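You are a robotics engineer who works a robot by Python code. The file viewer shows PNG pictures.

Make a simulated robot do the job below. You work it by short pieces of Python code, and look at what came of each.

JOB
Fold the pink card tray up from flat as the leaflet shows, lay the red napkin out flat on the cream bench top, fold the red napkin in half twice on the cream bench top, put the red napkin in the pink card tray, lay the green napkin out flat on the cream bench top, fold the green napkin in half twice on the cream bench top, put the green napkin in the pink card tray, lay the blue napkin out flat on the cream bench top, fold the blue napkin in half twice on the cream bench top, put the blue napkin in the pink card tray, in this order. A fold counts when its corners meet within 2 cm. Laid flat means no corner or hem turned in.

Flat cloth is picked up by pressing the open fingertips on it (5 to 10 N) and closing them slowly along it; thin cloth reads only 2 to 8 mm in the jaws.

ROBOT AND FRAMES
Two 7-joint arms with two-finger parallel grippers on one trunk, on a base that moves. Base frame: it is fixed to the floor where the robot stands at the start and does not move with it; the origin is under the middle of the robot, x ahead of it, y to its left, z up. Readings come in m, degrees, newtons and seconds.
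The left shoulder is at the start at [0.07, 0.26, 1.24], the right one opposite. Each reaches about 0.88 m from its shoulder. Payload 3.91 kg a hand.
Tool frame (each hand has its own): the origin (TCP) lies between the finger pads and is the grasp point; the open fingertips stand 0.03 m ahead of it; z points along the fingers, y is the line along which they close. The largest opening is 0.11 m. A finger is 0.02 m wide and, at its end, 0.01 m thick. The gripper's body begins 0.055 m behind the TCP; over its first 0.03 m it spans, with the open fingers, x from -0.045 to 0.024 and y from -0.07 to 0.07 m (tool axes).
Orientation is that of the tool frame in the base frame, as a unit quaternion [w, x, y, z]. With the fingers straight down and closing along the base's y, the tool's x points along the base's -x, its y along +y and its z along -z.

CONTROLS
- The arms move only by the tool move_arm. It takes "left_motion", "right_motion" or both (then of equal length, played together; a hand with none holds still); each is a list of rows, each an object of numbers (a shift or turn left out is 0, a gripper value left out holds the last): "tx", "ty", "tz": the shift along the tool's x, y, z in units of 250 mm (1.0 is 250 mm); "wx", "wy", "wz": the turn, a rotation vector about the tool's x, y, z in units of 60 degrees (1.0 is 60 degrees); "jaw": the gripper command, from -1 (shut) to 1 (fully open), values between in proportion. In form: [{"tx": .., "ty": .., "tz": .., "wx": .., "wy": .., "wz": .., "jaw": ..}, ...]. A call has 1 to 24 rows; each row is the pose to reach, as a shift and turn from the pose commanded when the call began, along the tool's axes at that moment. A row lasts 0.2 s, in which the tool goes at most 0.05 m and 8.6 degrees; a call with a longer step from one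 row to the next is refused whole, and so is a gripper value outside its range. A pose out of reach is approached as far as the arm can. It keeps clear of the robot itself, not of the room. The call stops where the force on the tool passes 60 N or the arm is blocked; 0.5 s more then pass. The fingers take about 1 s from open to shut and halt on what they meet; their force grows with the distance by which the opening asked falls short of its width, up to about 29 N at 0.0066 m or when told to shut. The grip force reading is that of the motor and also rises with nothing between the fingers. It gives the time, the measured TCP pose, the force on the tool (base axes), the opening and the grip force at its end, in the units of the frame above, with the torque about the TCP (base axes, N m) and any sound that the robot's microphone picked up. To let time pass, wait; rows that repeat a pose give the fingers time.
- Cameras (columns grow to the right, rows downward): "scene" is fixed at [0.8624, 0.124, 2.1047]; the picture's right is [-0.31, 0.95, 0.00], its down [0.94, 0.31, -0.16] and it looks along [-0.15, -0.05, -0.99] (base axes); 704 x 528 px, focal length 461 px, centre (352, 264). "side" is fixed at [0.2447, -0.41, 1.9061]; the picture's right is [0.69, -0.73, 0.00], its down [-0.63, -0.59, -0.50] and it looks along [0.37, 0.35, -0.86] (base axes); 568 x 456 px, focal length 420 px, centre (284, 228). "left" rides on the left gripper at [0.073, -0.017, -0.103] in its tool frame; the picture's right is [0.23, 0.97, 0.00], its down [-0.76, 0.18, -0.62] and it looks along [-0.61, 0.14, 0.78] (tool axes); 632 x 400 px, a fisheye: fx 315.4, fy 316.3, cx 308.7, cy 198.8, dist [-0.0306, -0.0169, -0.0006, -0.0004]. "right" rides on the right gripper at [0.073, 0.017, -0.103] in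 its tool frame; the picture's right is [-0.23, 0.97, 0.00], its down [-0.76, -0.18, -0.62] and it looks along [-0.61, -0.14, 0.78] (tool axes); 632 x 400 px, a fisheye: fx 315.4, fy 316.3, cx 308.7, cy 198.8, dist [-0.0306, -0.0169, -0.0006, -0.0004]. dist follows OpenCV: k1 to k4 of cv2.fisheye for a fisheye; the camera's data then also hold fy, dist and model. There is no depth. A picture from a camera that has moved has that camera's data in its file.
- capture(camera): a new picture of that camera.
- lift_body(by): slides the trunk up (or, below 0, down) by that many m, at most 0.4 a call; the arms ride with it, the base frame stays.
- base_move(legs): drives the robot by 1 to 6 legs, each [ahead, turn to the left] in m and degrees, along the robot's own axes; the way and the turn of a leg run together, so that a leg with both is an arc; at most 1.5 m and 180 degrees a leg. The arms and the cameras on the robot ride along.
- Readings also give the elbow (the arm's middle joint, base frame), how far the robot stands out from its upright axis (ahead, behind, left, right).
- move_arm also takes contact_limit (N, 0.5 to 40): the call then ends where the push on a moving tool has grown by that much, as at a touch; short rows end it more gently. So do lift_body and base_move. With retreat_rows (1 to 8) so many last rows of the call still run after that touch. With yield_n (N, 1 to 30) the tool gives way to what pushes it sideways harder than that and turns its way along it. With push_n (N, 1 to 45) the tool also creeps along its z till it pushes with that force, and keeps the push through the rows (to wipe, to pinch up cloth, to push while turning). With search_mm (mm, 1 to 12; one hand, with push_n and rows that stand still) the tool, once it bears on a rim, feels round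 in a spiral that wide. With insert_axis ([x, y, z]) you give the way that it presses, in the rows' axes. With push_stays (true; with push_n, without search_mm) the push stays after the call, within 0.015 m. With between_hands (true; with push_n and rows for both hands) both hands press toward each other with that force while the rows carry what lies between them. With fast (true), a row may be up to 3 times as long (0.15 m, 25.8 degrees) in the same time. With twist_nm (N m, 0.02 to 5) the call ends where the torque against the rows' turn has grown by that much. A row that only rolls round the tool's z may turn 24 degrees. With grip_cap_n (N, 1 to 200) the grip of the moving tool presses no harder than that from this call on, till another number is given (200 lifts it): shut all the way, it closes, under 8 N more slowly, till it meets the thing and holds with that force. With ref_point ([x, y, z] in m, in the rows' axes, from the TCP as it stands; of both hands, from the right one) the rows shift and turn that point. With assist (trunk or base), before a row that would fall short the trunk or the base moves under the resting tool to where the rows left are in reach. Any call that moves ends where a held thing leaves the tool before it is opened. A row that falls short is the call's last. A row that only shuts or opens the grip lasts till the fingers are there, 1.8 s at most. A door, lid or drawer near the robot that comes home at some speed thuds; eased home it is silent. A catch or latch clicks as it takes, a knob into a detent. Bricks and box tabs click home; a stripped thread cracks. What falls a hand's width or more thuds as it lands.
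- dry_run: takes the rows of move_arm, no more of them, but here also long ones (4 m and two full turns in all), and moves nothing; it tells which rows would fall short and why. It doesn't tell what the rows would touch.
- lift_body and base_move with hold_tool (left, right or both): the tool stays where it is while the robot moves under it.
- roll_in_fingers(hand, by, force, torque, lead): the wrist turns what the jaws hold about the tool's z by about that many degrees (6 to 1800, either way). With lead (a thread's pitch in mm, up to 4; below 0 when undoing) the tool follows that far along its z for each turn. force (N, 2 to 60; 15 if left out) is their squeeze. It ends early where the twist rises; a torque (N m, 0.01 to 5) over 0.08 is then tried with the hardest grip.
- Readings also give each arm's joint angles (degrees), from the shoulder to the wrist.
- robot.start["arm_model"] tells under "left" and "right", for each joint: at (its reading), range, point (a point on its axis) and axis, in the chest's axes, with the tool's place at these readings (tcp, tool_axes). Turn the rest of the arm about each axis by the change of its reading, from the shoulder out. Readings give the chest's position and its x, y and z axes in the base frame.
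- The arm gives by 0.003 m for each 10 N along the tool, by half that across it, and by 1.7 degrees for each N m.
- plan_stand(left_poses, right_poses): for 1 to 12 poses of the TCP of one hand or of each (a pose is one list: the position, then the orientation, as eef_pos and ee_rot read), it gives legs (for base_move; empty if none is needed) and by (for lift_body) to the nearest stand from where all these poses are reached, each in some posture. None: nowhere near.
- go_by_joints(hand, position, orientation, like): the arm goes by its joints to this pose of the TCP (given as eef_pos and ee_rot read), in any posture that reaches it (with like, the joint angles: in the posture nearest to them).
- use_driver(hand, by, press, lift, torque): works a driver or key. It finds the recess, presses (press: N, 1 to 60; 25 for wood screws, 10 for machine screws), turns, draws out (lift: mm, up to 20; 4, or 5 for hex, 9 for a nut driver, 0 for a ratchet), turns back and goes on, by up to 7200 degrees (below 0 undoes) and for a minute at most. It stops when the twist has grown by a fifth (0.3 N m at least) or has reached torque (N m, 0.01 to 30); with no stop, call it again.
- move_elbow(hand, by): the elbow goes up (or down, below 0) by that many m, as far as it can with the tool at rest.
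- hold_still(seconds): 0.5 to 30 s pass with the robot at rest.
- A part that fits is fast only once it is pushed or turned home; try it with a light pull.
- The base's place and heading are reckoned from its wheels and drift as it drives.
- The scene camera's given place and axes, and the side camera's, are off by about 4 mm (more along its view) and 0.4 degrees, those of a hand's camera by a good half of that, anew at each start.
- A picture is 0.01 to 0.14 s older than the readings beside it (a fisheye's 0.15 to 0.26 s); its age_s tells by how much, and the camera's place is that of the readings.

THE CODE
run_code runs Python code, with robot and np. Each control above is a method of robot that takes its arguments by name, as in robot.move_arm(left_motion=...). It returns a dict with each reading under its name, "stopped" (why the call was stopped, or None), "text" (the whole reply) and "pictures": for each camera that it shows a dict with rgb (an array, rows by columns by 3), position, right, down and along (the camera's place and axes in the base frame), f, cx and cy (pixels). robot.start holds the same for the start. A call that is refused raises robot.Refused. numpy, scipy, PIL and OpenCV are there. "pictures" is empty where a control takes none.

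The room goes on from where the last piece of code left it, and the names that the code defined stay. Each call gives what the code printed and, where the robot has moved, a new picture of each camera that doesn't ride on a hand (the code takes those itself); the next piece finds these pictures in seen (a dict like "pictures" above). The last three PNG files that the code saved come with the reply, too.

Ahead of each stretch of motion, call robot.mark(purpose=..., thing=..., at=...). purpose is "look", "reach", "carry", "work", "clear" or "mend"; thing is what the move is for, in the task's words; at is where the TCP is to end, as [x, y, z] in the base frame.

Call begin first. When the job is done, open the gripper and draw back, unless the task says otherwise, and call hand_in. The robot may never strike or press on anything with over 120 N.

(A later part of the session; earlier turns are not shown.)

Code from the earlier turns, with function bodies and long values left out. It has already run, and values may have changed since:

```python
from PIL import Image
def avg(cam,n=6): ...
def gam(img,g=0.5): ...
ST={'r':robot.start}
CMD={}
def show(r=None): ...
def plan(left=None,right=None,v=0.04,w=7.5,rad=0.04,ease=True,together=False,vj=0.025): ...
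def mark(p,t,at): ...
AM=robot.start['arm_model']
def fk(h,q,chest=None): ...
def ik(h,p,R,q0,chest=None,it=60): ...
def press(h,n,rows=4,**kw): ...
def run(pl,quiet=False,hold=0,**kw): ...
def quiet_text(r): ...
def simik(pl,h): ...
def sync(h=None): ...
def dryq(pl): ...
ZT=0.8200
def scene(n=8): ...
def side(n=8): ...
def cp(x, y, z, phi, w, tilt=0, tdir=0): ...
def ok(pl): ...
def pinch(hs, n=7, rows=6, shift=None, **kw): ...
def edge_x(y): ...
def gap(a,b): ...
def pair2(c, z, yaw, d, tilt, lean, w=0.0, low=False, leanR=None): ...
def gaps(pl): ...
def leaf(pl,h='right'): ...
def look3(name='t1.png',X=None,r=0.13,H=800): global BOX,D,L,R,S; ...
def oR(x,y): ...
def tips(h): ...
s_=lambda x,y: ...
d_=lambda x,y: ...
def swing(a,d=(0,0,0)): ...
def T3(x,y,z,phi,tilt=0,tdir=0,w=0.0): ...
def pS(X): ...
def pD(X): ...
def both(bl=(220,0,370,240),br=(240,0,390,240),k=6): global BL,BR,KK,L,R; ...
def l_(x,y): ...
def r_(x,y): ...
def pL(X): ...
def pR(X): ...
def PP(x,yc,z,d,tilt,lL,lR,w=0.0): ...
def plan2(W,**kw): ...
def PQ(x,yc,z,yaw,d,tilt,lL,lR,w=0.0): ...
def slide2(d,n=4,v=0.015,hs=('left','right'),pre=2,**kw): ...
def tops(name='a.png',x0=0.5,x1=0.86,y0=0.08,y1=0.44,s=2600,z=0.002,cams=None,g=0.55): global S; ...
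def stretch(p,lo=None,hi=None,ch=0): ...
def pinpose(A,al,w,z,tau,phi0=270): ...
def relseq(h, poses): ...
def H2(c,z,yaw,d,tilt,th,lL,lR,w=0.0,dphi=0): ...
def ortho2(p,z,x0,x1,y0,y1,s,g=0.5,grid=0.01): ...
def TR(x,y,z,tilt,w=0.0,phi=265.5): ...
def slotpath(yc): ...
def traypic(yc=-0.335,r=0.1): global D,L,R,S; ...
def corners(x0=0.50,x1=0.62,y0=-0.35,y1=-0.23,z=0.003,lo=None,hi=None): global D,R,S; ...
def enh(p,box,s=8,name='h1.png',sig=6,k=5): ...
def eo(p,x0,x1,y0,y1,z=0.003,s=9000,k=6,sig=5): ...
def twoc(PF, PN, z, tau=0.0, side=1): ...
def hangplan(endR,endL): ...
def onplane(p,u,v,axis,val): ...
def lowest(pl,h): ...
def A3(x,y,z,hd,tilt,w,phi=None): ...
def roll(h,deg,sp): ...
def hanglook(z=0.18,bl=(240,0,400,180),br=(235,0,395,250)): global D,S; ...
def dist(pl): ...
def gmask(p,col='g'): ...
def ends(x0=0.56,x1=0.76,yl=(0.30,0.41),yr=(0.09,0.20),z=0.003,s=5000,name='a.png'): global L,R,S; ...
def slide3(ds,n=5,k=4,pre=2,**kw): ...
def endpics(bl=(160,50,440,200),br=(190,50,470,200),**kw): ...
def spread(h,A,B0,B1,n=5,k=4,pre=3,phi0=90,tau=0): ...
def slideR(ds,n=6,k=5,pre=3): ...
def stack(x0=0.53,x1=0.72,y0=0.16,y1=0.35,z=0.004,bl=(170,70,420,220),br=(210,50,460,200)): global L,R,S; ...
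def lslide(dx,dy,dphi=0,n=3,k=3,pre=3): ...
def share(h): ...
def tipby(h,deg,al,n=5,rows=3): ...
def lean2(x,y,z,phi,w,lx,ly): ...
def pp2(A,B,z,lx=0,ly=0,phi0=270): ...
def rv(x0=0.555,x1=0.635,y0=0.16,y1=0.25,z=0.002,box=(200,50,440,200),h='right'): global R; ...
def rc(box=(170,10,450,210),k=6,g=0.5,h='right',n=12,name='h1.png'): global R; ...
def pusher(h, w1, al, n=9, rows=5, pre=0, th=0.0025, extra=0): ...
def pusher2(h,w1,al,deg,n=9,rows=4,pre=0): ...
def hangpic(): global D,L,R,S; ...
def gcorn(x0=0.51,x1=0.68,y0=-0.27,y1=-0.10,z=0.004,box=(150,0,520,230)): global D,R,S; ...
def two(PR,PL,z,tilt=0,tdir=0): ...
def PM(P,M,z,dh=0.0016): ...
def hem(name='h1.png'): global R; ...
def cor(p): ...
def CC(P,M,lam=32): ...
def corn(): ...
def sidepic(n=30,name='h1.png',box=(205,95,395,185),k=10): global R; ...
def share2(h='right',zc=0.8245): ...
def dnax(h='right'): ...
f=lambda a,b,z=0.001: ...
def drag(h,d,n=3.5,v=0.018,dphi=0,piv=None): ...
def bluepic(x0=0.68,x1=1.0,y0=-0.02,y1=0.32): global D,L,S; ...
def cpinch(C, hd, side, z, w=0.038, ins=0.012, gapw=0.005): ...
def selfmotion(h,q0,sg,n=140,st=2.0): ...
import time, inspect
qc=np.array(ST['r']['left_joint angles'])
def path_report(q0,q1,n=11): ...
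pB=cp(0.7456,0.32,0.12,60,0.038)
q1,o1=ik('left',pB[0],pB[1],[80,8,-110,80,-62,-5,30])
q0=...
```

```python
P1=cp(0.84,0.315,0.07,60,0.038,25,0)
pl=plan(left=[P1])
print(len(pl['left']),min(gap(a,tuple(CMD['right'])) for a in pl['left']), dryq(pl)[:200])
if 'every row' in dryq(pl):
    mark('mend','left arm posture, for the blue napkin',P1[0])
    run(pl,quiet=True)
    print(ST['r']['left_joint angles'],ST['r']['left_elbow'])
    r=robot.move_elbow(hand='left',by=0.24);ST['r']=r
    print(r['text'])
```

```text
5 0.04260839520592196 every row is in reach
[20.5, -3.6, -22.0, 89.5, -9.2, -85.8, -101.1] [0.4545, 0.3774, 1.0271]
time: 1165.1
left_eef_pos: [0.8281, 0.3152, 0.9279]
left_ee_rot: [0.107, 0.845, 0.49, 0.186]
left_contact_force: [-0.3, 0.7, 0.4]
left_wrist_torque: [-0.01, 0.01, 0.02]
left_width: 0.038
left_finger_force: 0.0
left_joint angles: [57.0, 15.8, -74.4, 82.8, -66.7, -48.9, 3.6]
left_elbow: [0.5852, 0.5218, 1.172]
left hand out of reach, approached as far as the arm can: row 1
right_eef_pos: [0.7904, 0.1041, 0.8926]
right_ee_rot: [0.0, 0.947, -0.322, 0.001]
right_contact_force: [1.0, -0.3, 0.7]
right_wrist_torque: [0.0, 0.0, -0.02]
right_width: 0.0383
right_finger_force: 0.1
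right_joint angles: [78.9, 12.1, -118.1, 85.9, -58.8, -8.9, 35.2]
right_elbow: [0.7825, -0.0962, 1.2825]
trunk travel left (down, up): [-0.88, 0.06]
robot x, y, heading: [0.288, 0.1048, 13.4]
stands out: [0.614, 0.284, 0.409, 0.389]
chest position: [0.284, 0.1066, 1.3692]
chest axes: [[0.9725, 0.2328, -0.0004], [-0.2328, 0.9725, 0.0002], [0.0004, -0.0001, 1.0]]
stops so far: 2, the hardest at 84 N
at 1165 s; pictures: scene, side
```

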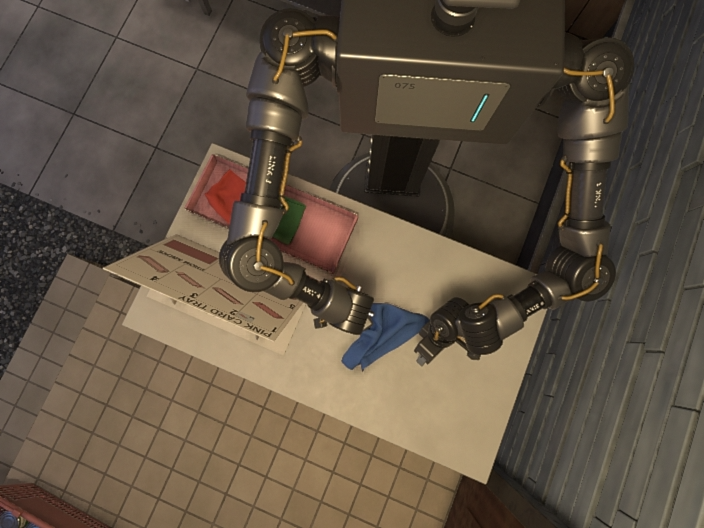

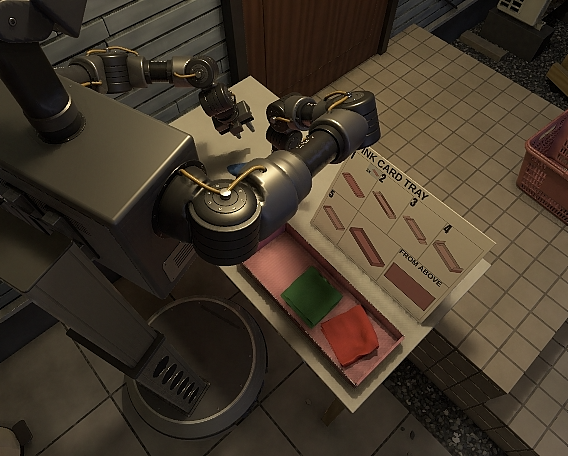

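```python
q=np.array(ST['r']['left_joint angles'])
o=selfmotion('left',q,+1,n=50)
for a in o[::6]: print(a[0].round(0),a[1].round(3),a[2])
r=robot.move_elbow(hand='left',by=0.10);ST['r']=r
print(r['left_joint angles'],r['left_elbow'],r['left_eef_pos'],quiet_text(r))
```

```text
[ 58.  16. -76.  83. -66. -48.   4.] [0.584 0.523 1.177] False
[ 62.  16. -84.  84. -63. -44.   9.] [0.596 0.526 1.2  ] False
[ 67.  16. -93.  84. -60. -40.  14.] [0.608 0.527 1.223] False
[  72.   15. -101.   85.  -56.  -36.   19.] [0.619 0.523 1.247] False
[  76.   13. -109.   86.  -52.  -33.   24.] [0.63  0.517 1.271] False
[  81.   11. -117.   86.  -48.  -29.   28.] [0.64  0.506 1.294] False
[  85.    8. -125.   87.  -43.  -26.   33.] [0.649 0.492 1.316] False
[  88.    5. -133.   88.  -38.  -24.   38.] [0.657 0.475 1.337] False
[  92.    1. -141.   88.  -32.  -21.   43.] [0.663 0.454 1.356] False
[77.3, 12.9, -111.0, 86.0, -50.8, -31.7, 24.5] [0.632, 0.5153, 1.2755] [0.8281, 0.3148, 0.928] []
at 1166 s; pictures: scene, side
```

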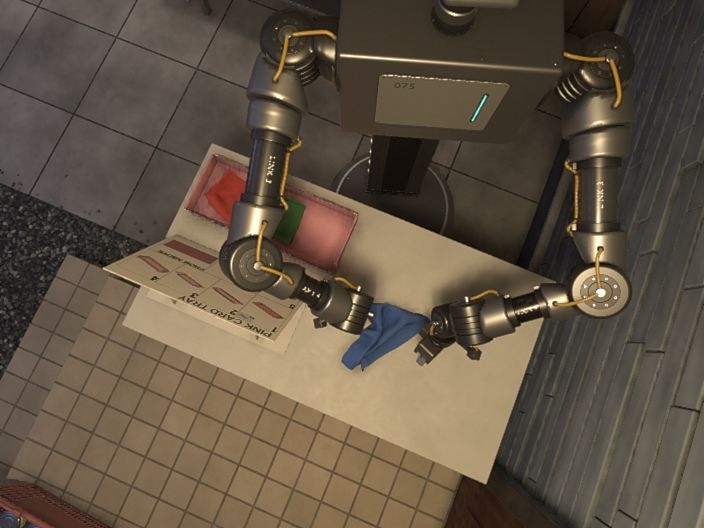

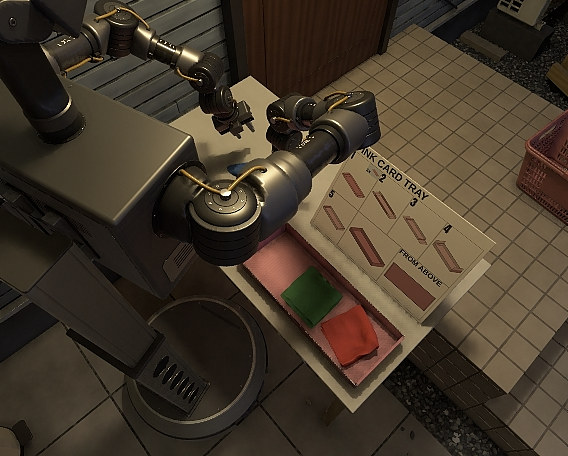

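```python
PL=cpinch([0.739,0.314],-24,-1,0.035)
pl=plan(left=[PL])
print(len(pl['left']),min(gap(a,tuple(CMD['right'])) for a in pl['left']), simik(pl,'left'))
if ok(pl):
    mark('reach','blue napkin corner',PL[0])
    run(pl,quiet=True)
    print(ST['r']['left_joint angles'],ST['r']['left_elbow'])
```

```text
6 0.04208564237726739 (array([0.51, 0.5 , 0.49, 0.49, 0.48, 0.48]), array([  73.,    7., -108.,   77.,  -66.,  -12.,   33.]))
[72.5, 7.7, -107.3, 77.2, -67.0, -12.2, 32.3] [0.6336, 0.4815, 1.2472]
at 1168 s; pictures: scene, side
```

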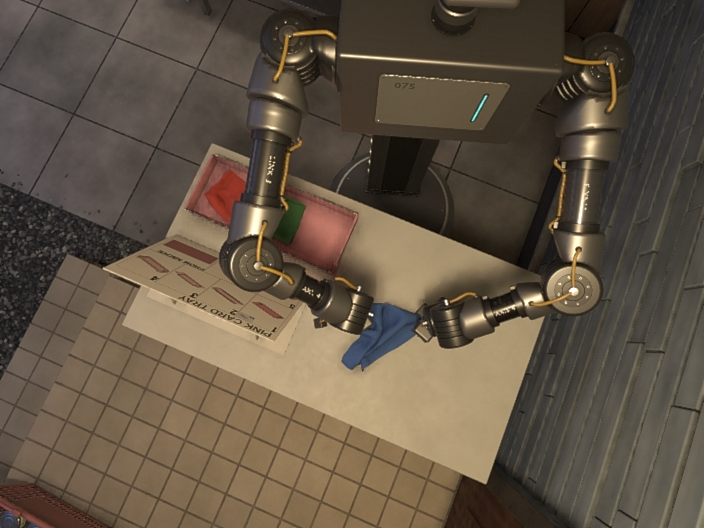

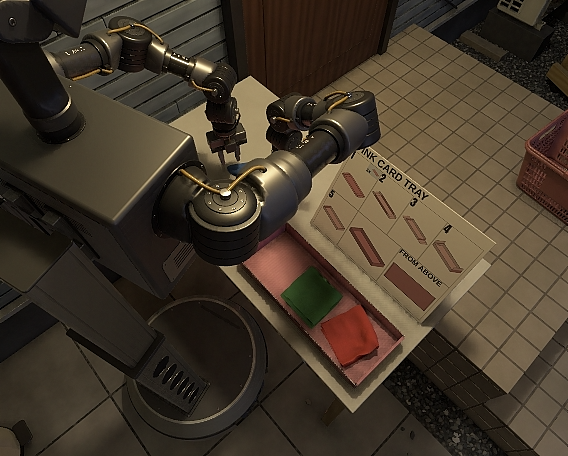

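```python
L=avg('left',10);R=avg('right',10)
a=ortho2(L,0.002,0.70,0.83,0.23,0.36,900/0.13,0.48,0.01)
b=ortho2(R,0.002,0.74,0.87,0.04,0.17,900/0.13,0.48,0.01)
im=Image.new('RGB',(a.width+b.width,a.height));im.paste(b,(0,0));im.paste(a,(b.width,0));im.save('a.png')
a=Image.fromarray(gam(L['rgb'],0.5));b=Image.fromarray(gam(R['rgb'],0.5))
im=Image.new('RGB',(1264,400));im.paste(b,(0,0));im.paste(a,(632,0));im.resize((1896,600),Image.LANCZOS).save('h1.png')
print(tips('left'),tips('right'))
```

```text
[0.7472 0.2978 0.8562] [0.7904 0.1041 0.8627]
at 1168 s; pictures: a.png, h1.png
```

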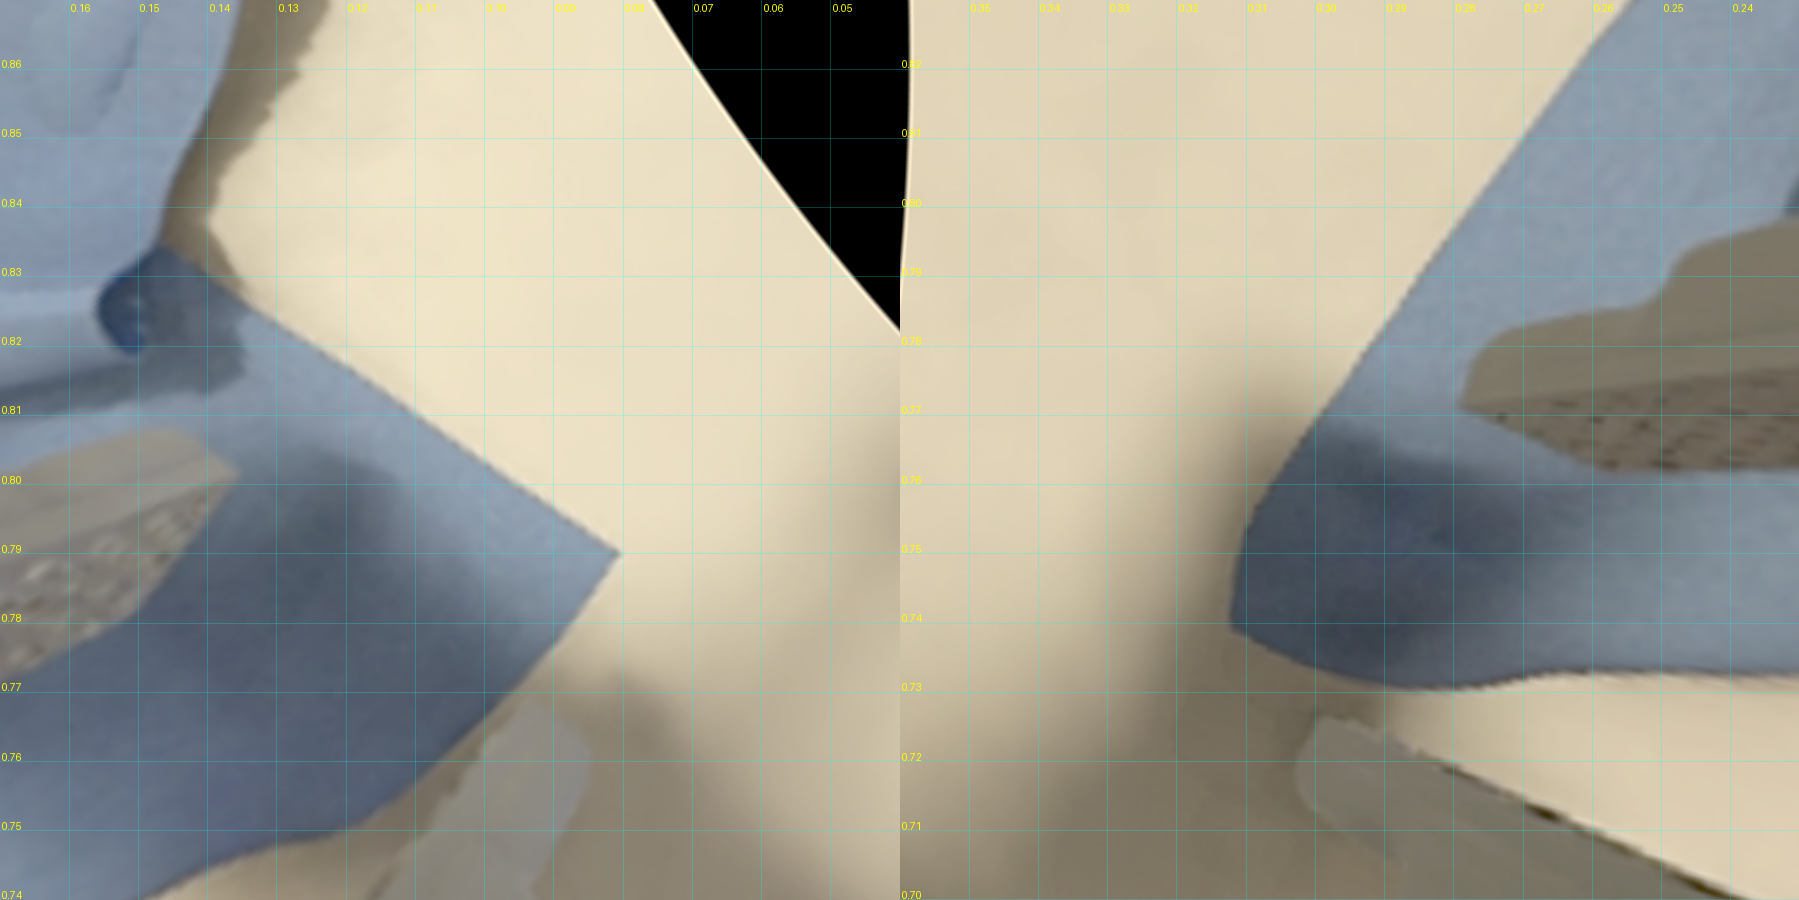

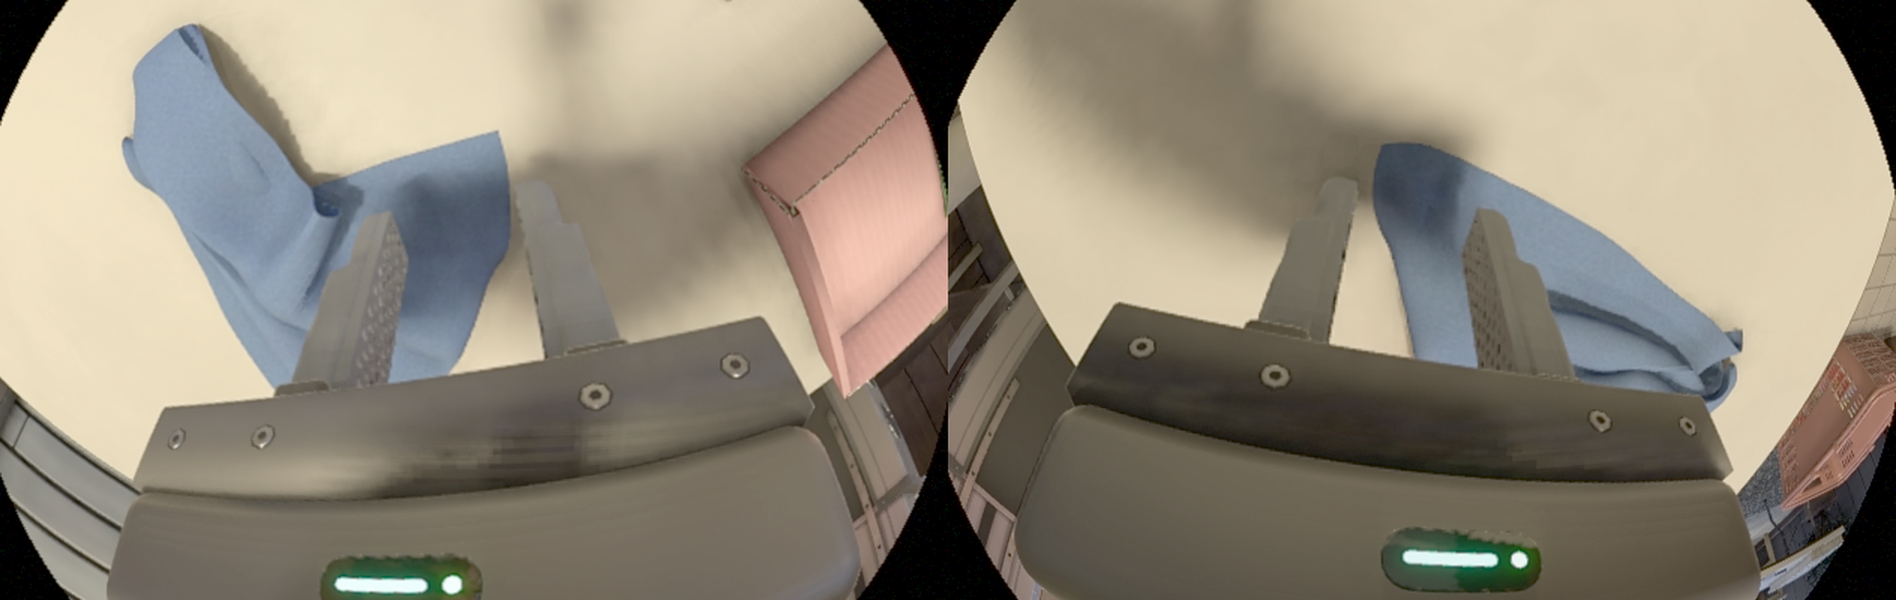

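```python
PL=cpinch([0.739,0.3135],-24,-1,0.003);PR=cpinch([0.790,0.0812],54,1,0.003)
pl=plan(left=[PL],right=[PR],v=0.02)
print(gaps(pl))
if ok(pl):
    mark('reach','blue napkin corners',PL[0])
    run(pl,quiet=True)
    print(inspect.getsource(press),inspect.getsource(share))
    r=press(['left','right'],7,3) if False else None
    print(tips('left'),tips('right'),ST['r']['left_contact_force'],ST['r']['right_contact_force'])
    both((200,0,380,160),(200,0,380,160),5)
```

```text
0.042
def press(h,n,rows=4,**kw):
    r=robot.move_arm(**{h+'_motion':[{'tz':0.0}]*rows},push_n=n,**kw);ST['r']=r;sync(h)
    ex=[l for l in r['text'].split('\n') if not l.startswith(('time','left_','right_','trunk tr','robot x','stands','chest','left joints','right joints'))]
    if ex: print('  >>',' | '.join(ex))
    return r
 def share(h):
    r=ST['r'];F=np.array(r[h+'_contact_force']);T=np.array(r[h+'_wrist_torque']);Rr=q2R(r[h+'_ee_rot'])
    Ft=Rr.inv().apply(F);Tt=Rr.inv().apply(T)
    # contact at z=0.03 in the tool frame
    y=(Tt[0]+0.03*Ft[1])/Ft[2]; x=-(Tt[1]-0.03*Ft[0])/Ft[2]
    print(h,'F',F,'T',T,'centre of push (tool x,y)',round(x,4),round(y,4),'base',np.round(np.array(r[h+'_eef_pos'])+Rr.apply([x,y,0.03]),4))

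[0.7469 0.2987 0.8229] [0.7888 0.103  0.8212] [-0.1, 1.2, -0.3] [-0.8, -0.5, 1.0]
at 1169 s; pictures: scene, side, h1.png
```

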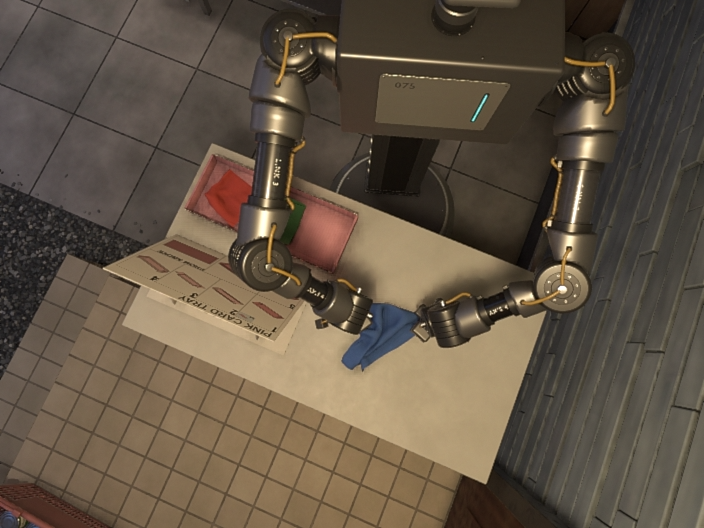

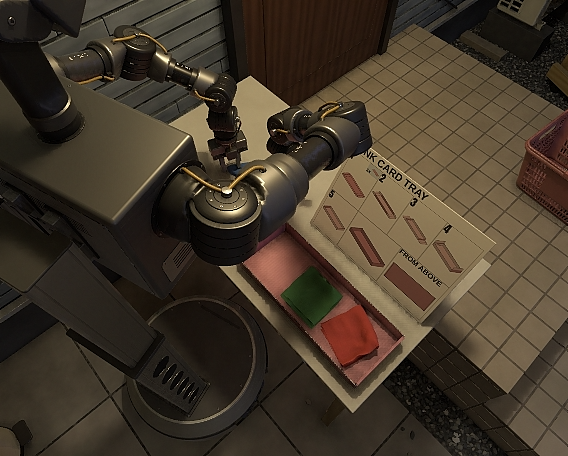

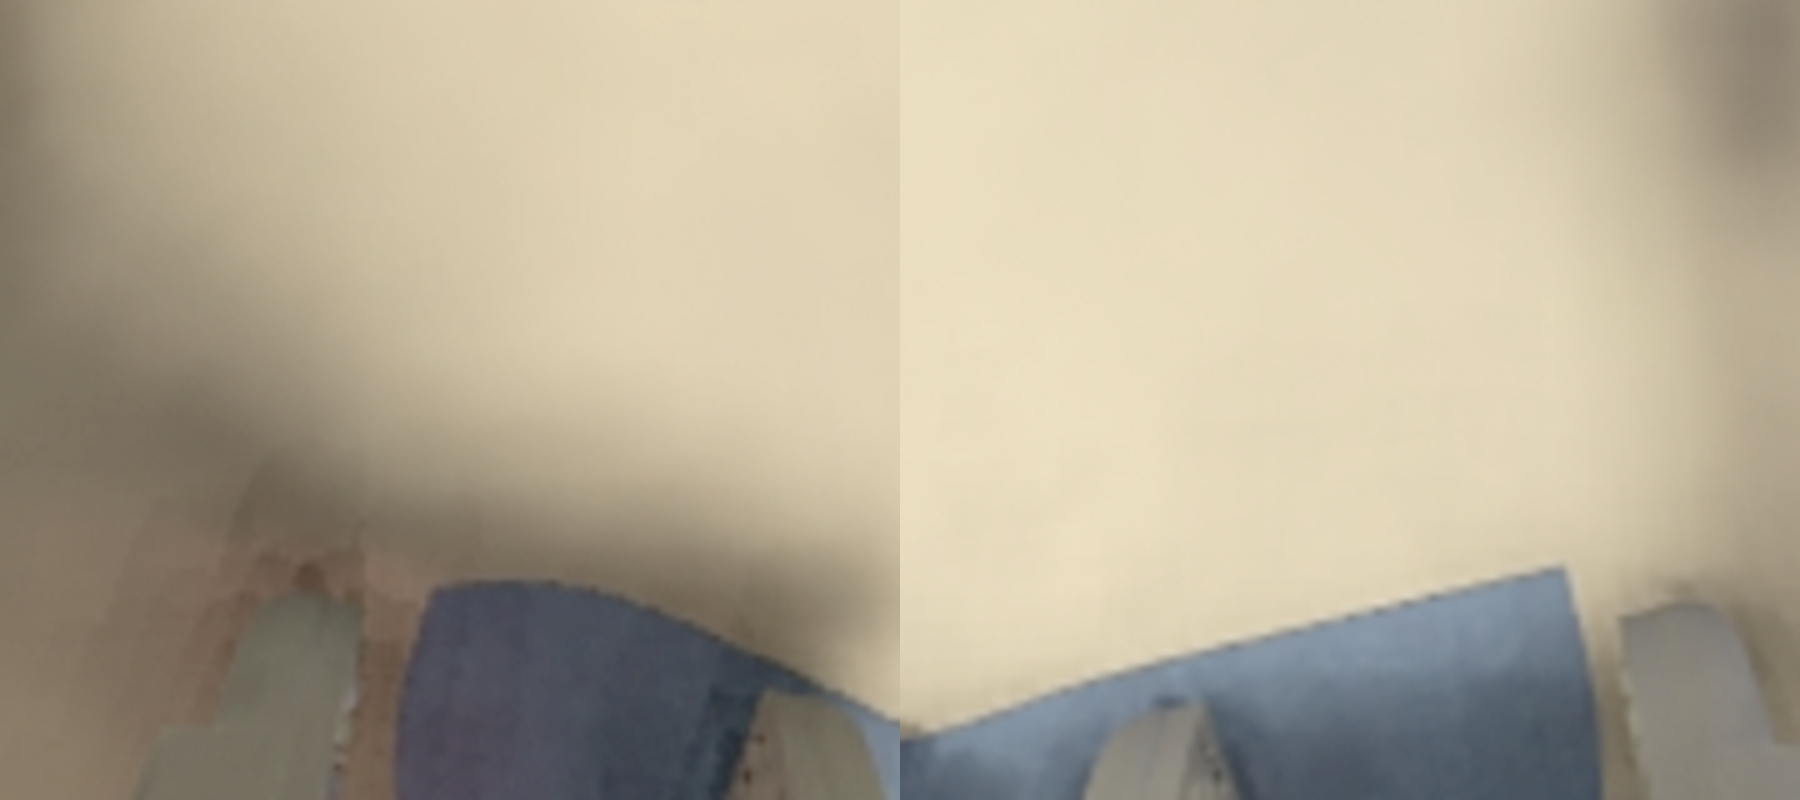

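```python
uL=np.array([np.cos(np.radians(-24)),np.sin(np.radians(-24)),0]);uR=np.array([np.cos(np.radians(54)),np.sin(np.radians(54)),0])
sync('left');sync('right')
mark('reach','blue napkin corners',CMD['left'][0]-uL*0.019)
r=pinch(['left','right'],n=7,rows=6,shift={'left':-uL*0.019,'right':-uR*0.019})
show()
both((200,40,380,240),(220,40,400,240),5)
```

```text
t 1171.1 stopped None {}
left [0.7318 0.303  0.8513] z [-0.001 -0.003 -1.   ] phi 66.2 F [1.8, -1.0, 7.5] w 0.0022 g 23.8 
    q [69.3, 8.3, -110.2, 76.3, -62.7, -14.3, 30.8] el [0.6261, 0.4844, 1.2255]
right [0.7773 0.0877 0.8513] z [ 0.008  0.006 -1.   ] phi -35.9 F [0.7, 1.5, 7.0] w 0.0023 g 28.5 
    q [74.7, 12.7, -121.2, 84.2, -54.0, -11.9, 31.3] el [0.7744, -0.1054, 1.2563]
at 1171 s; pictures: scene, side, h1.png
```

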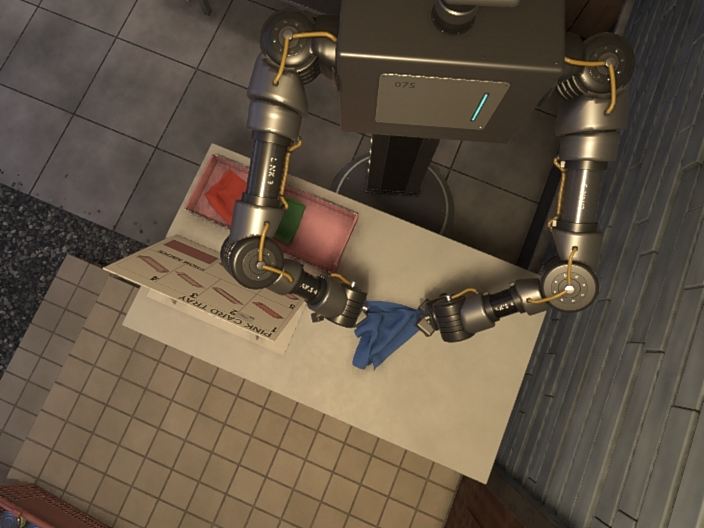

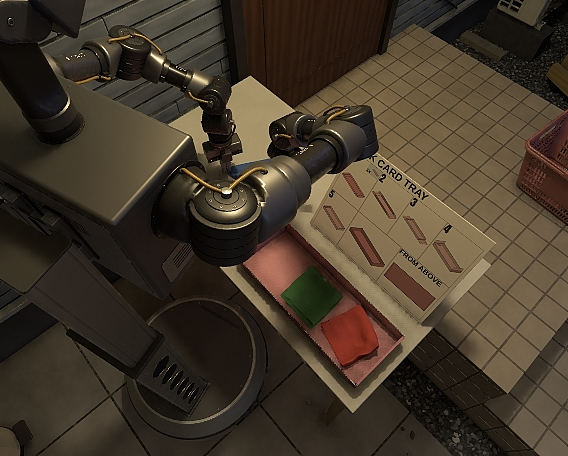

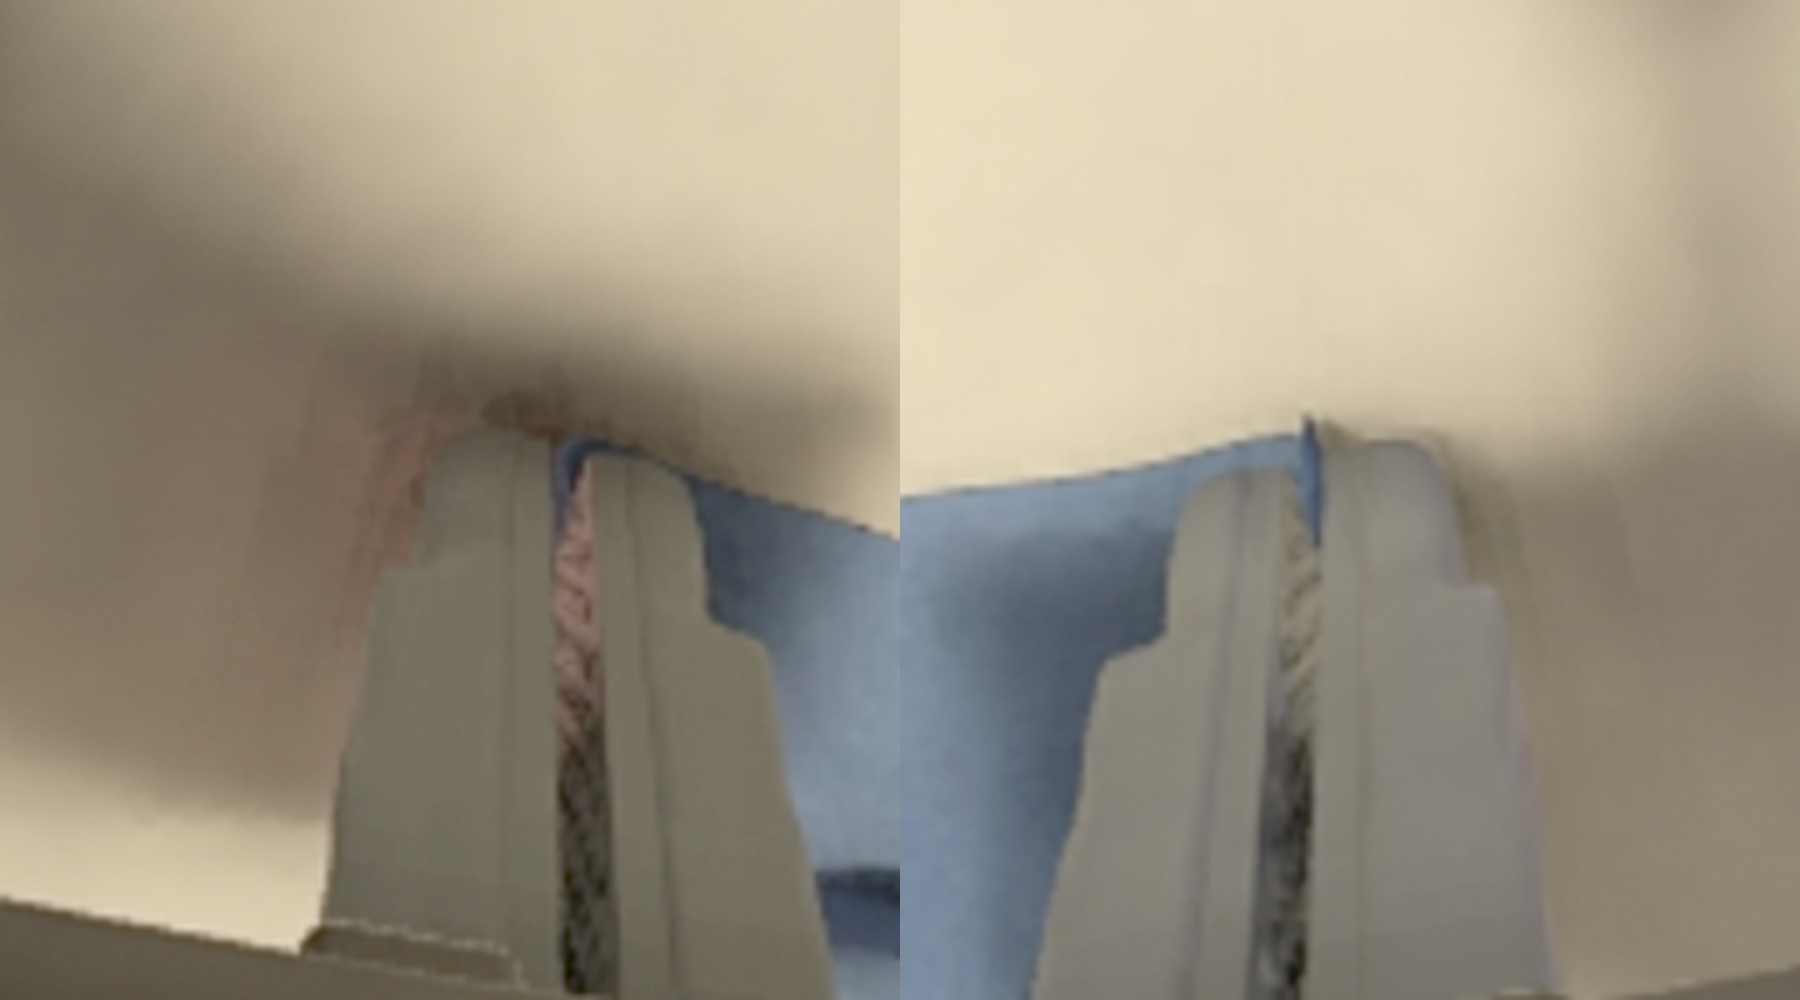

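```python
import linecache
fin=pair2((0.635,0.25),0.295,-4.4,0.221,-6,-10,leanR=-4)
WL=[cp(0.731,0.305,0.04,69,0.0),cp(0.715,0.322,0.15,76,0.0,4,90),fin[0]]
WR=[cp(0.772,0.092,0.04,315,0.0),cp(0.728,0.106,0.15,290,0.0,2,-90),fin[1]]
pl=plan(left=WL,right=WR,together=True,v=0.035,w=8)
print(dist(pl),simik(pl,'left'),gaps(pl),leaf(pl),len(pl['left']))
print([np.round(a[1].apply([0,0,1]),2) for a in (WL[1],fin[0],fin[1])])
```

```text
[0.219 0.217 0.216 0.216 0.216 0.217 0.217 0.218 0.219 0.22  0.221 0.221] (array([0.49, 0.5 , 0.5 , 0.51, 0.51, 0.52, 0.52, 0.52, 0.53, 0.53, 0.53, 0.53]), array([ 106.,   16., -104.,  123.,  -84.,   14.,   86.])) 0.064 0.121 12
[array([ 0.  ,  0.07, -1.  ]), array([-0.09,  0.18, -0.98]), array([-0.11, -0.06, -0.99])]
at 1171 s; pictures: none, as the robot has not moved
```

```python
mark('work','lay the blue napkin out flat',fin[1][0])
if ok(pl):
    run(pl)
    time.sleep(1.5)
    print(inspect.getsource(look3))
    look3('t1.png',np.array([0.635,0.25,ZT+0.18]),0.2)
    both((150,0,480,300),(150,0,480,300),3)
```

```text
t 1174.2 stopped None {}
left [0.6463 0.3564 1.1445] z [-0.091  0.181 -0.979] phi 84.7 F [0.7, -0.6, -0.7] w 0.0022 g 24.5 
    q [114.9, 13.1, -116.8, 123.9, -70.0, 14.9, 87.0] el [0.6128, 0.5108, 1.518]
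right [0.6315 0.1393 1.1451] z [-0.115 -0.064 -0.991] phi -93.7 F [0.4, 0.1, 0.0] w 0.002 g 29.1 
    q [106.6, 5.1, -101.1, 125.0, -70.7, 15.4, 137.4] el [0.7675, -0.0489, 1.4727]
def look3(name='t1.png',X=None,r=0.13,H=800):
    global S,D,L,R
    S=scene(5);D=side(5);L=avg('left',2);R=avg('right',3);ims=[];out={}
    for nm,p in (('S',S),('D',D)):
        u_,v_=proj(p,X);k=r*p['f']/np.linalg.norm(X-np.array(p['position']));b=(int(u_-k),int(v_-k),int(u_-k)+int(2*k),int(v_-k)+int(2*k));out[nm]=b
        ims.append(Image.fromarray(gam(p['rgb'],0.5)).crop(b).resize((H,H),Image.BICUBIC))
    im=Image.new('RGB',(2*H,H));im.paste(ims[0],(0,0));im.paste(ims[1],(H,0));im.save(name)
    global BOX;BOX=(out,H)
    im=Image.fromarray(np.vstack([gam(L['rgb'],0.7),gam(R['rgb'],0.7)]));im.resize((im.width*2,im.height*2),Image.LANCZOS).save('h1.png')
at 1175 s; pictures: scene, side, t1.png, h1.png
```

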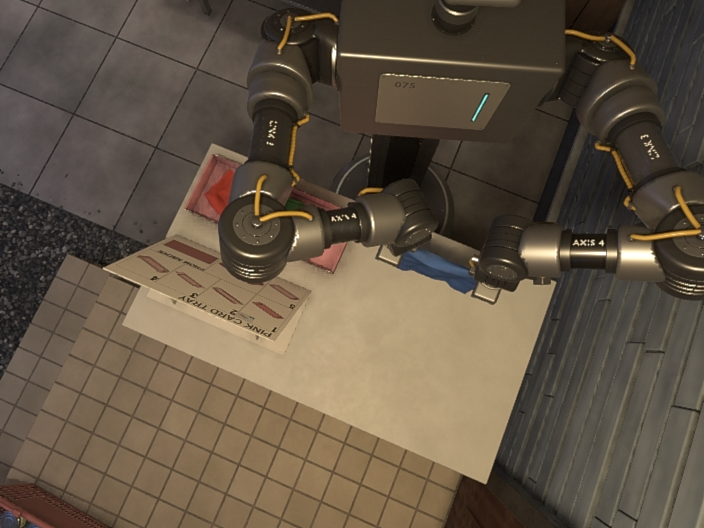

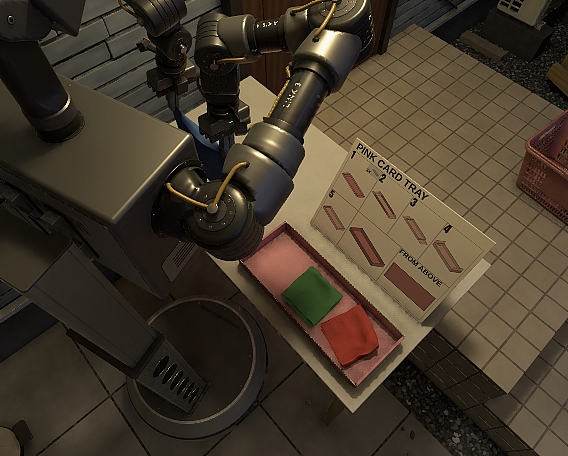

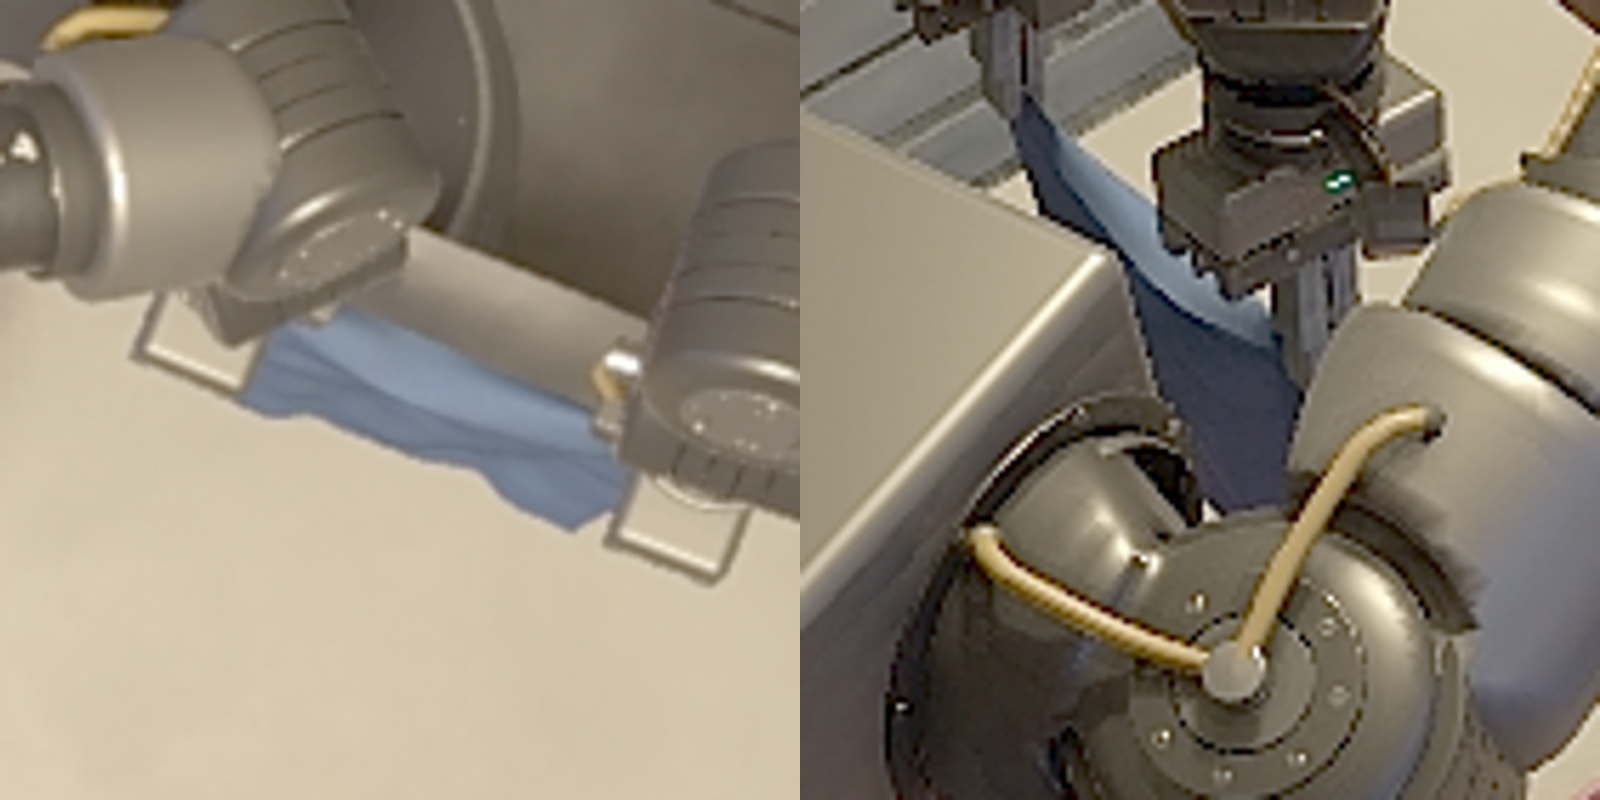

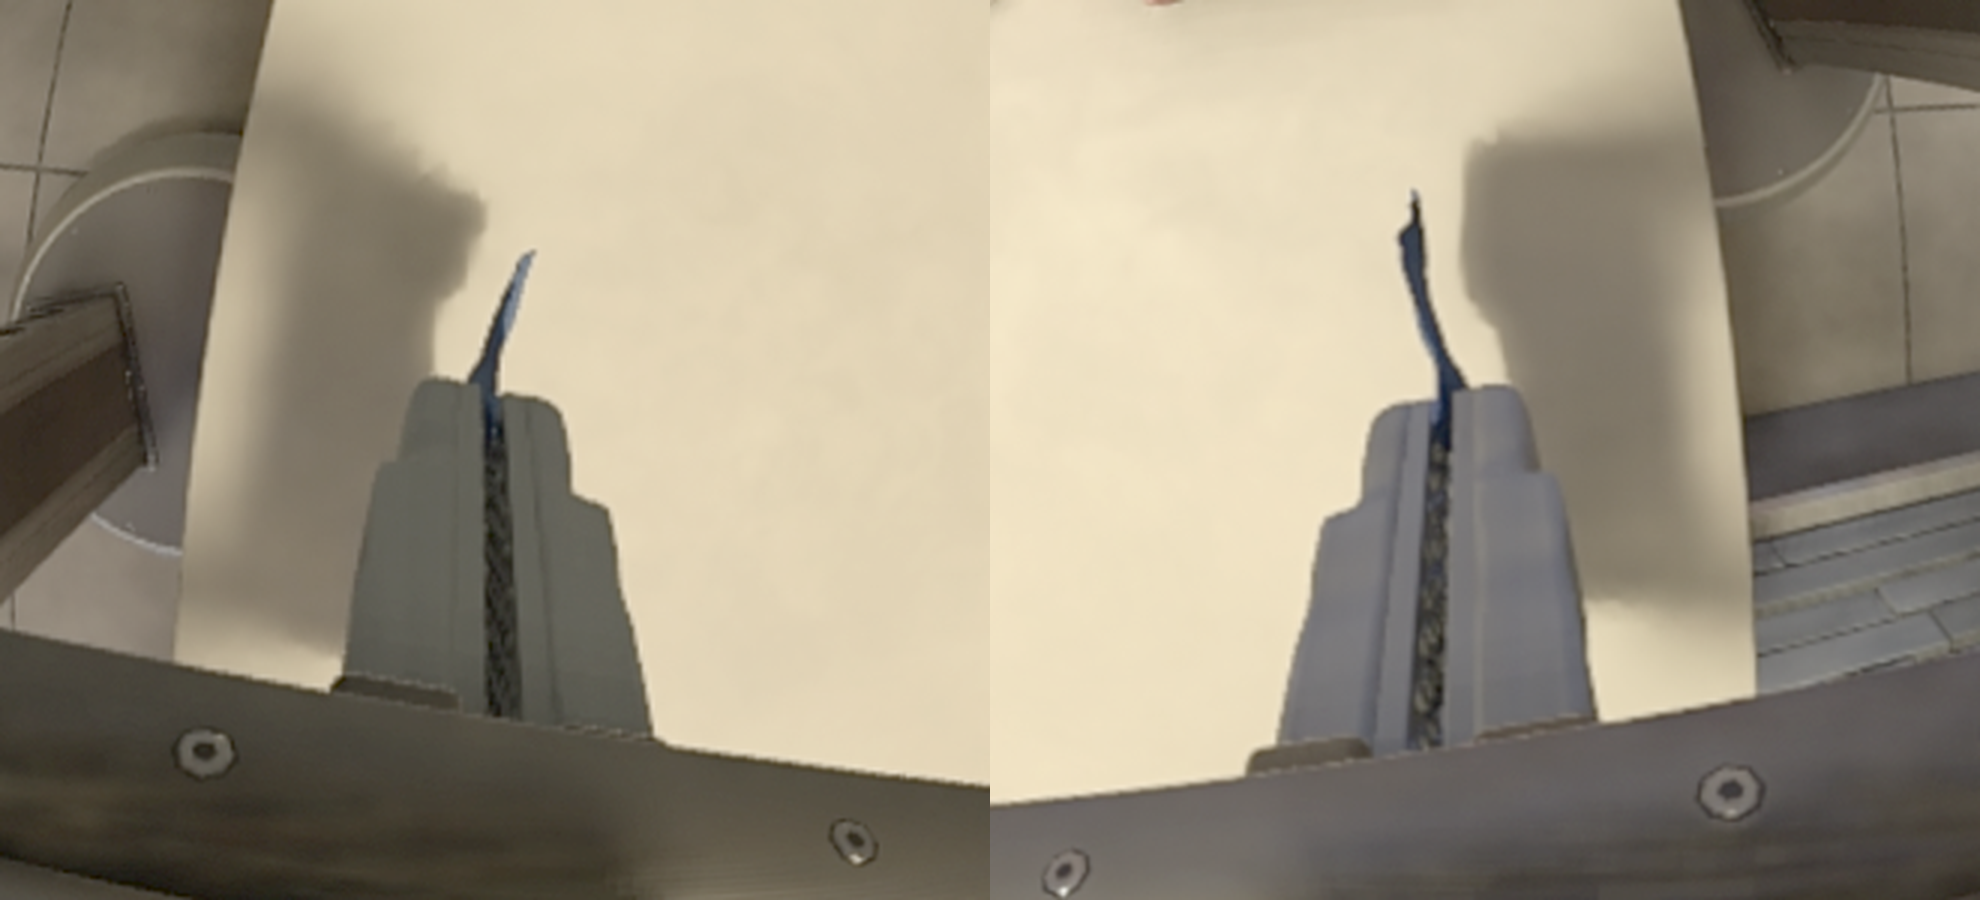

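```python
ex=edge_x(0.265)
W=[PP(0.54,0.256,0.29,0.226,-18,-8,-6),PP(ex-0.055,0.262,0.26,0.228,-32,-8,-9),PP(ex-0.055,0.262,0.19,0.228,-32,-8,-9)]
pl=plan2(W,v=0.03)
o=ok(pl);print(len(pl['left']),o,gaps(pl),simik(pl,'left')[0].max())
if o:
    mark('work','lay the blue napkin out flat',pl['left'][-1][0]);run(pl)
    both((150,0,480,300),(150,0,480,300),3)
    S=scene(8);D=side(8)
    ortho2(S,0.18,0.37,0.55,0.12,0.40,5000,0.55,0.01).save('a.png')
```

```text
10 True 0.059 0.53
t 1177.9 stopped None {}
left [0.4709 0.3722 1.0362] z [-0.511  0.18  -0.84 ] phi 81.3 F [0.6, -0.8, -0.1] w 0.0022 g 24.6 
    q [95.4, 13.7, -124.7, 135.4, -65.8, 13.6, 95.1] el [0.6391, 0.5251, 1.3797]
right [0.4547 0.1492 1.0361] z [-0.536 -0.114 -0.837] phi -89.6 F [-0.6, -0.1, 0.1] w 0.002 g 29.5 
    q [82.8, -4.4, -106.8, 124.6, -59.5, 10.7, 143.2] el [0.7594, 0.012, 1.3065]
at 1180 s; pictures: scene, side, h1.png, a.png
```

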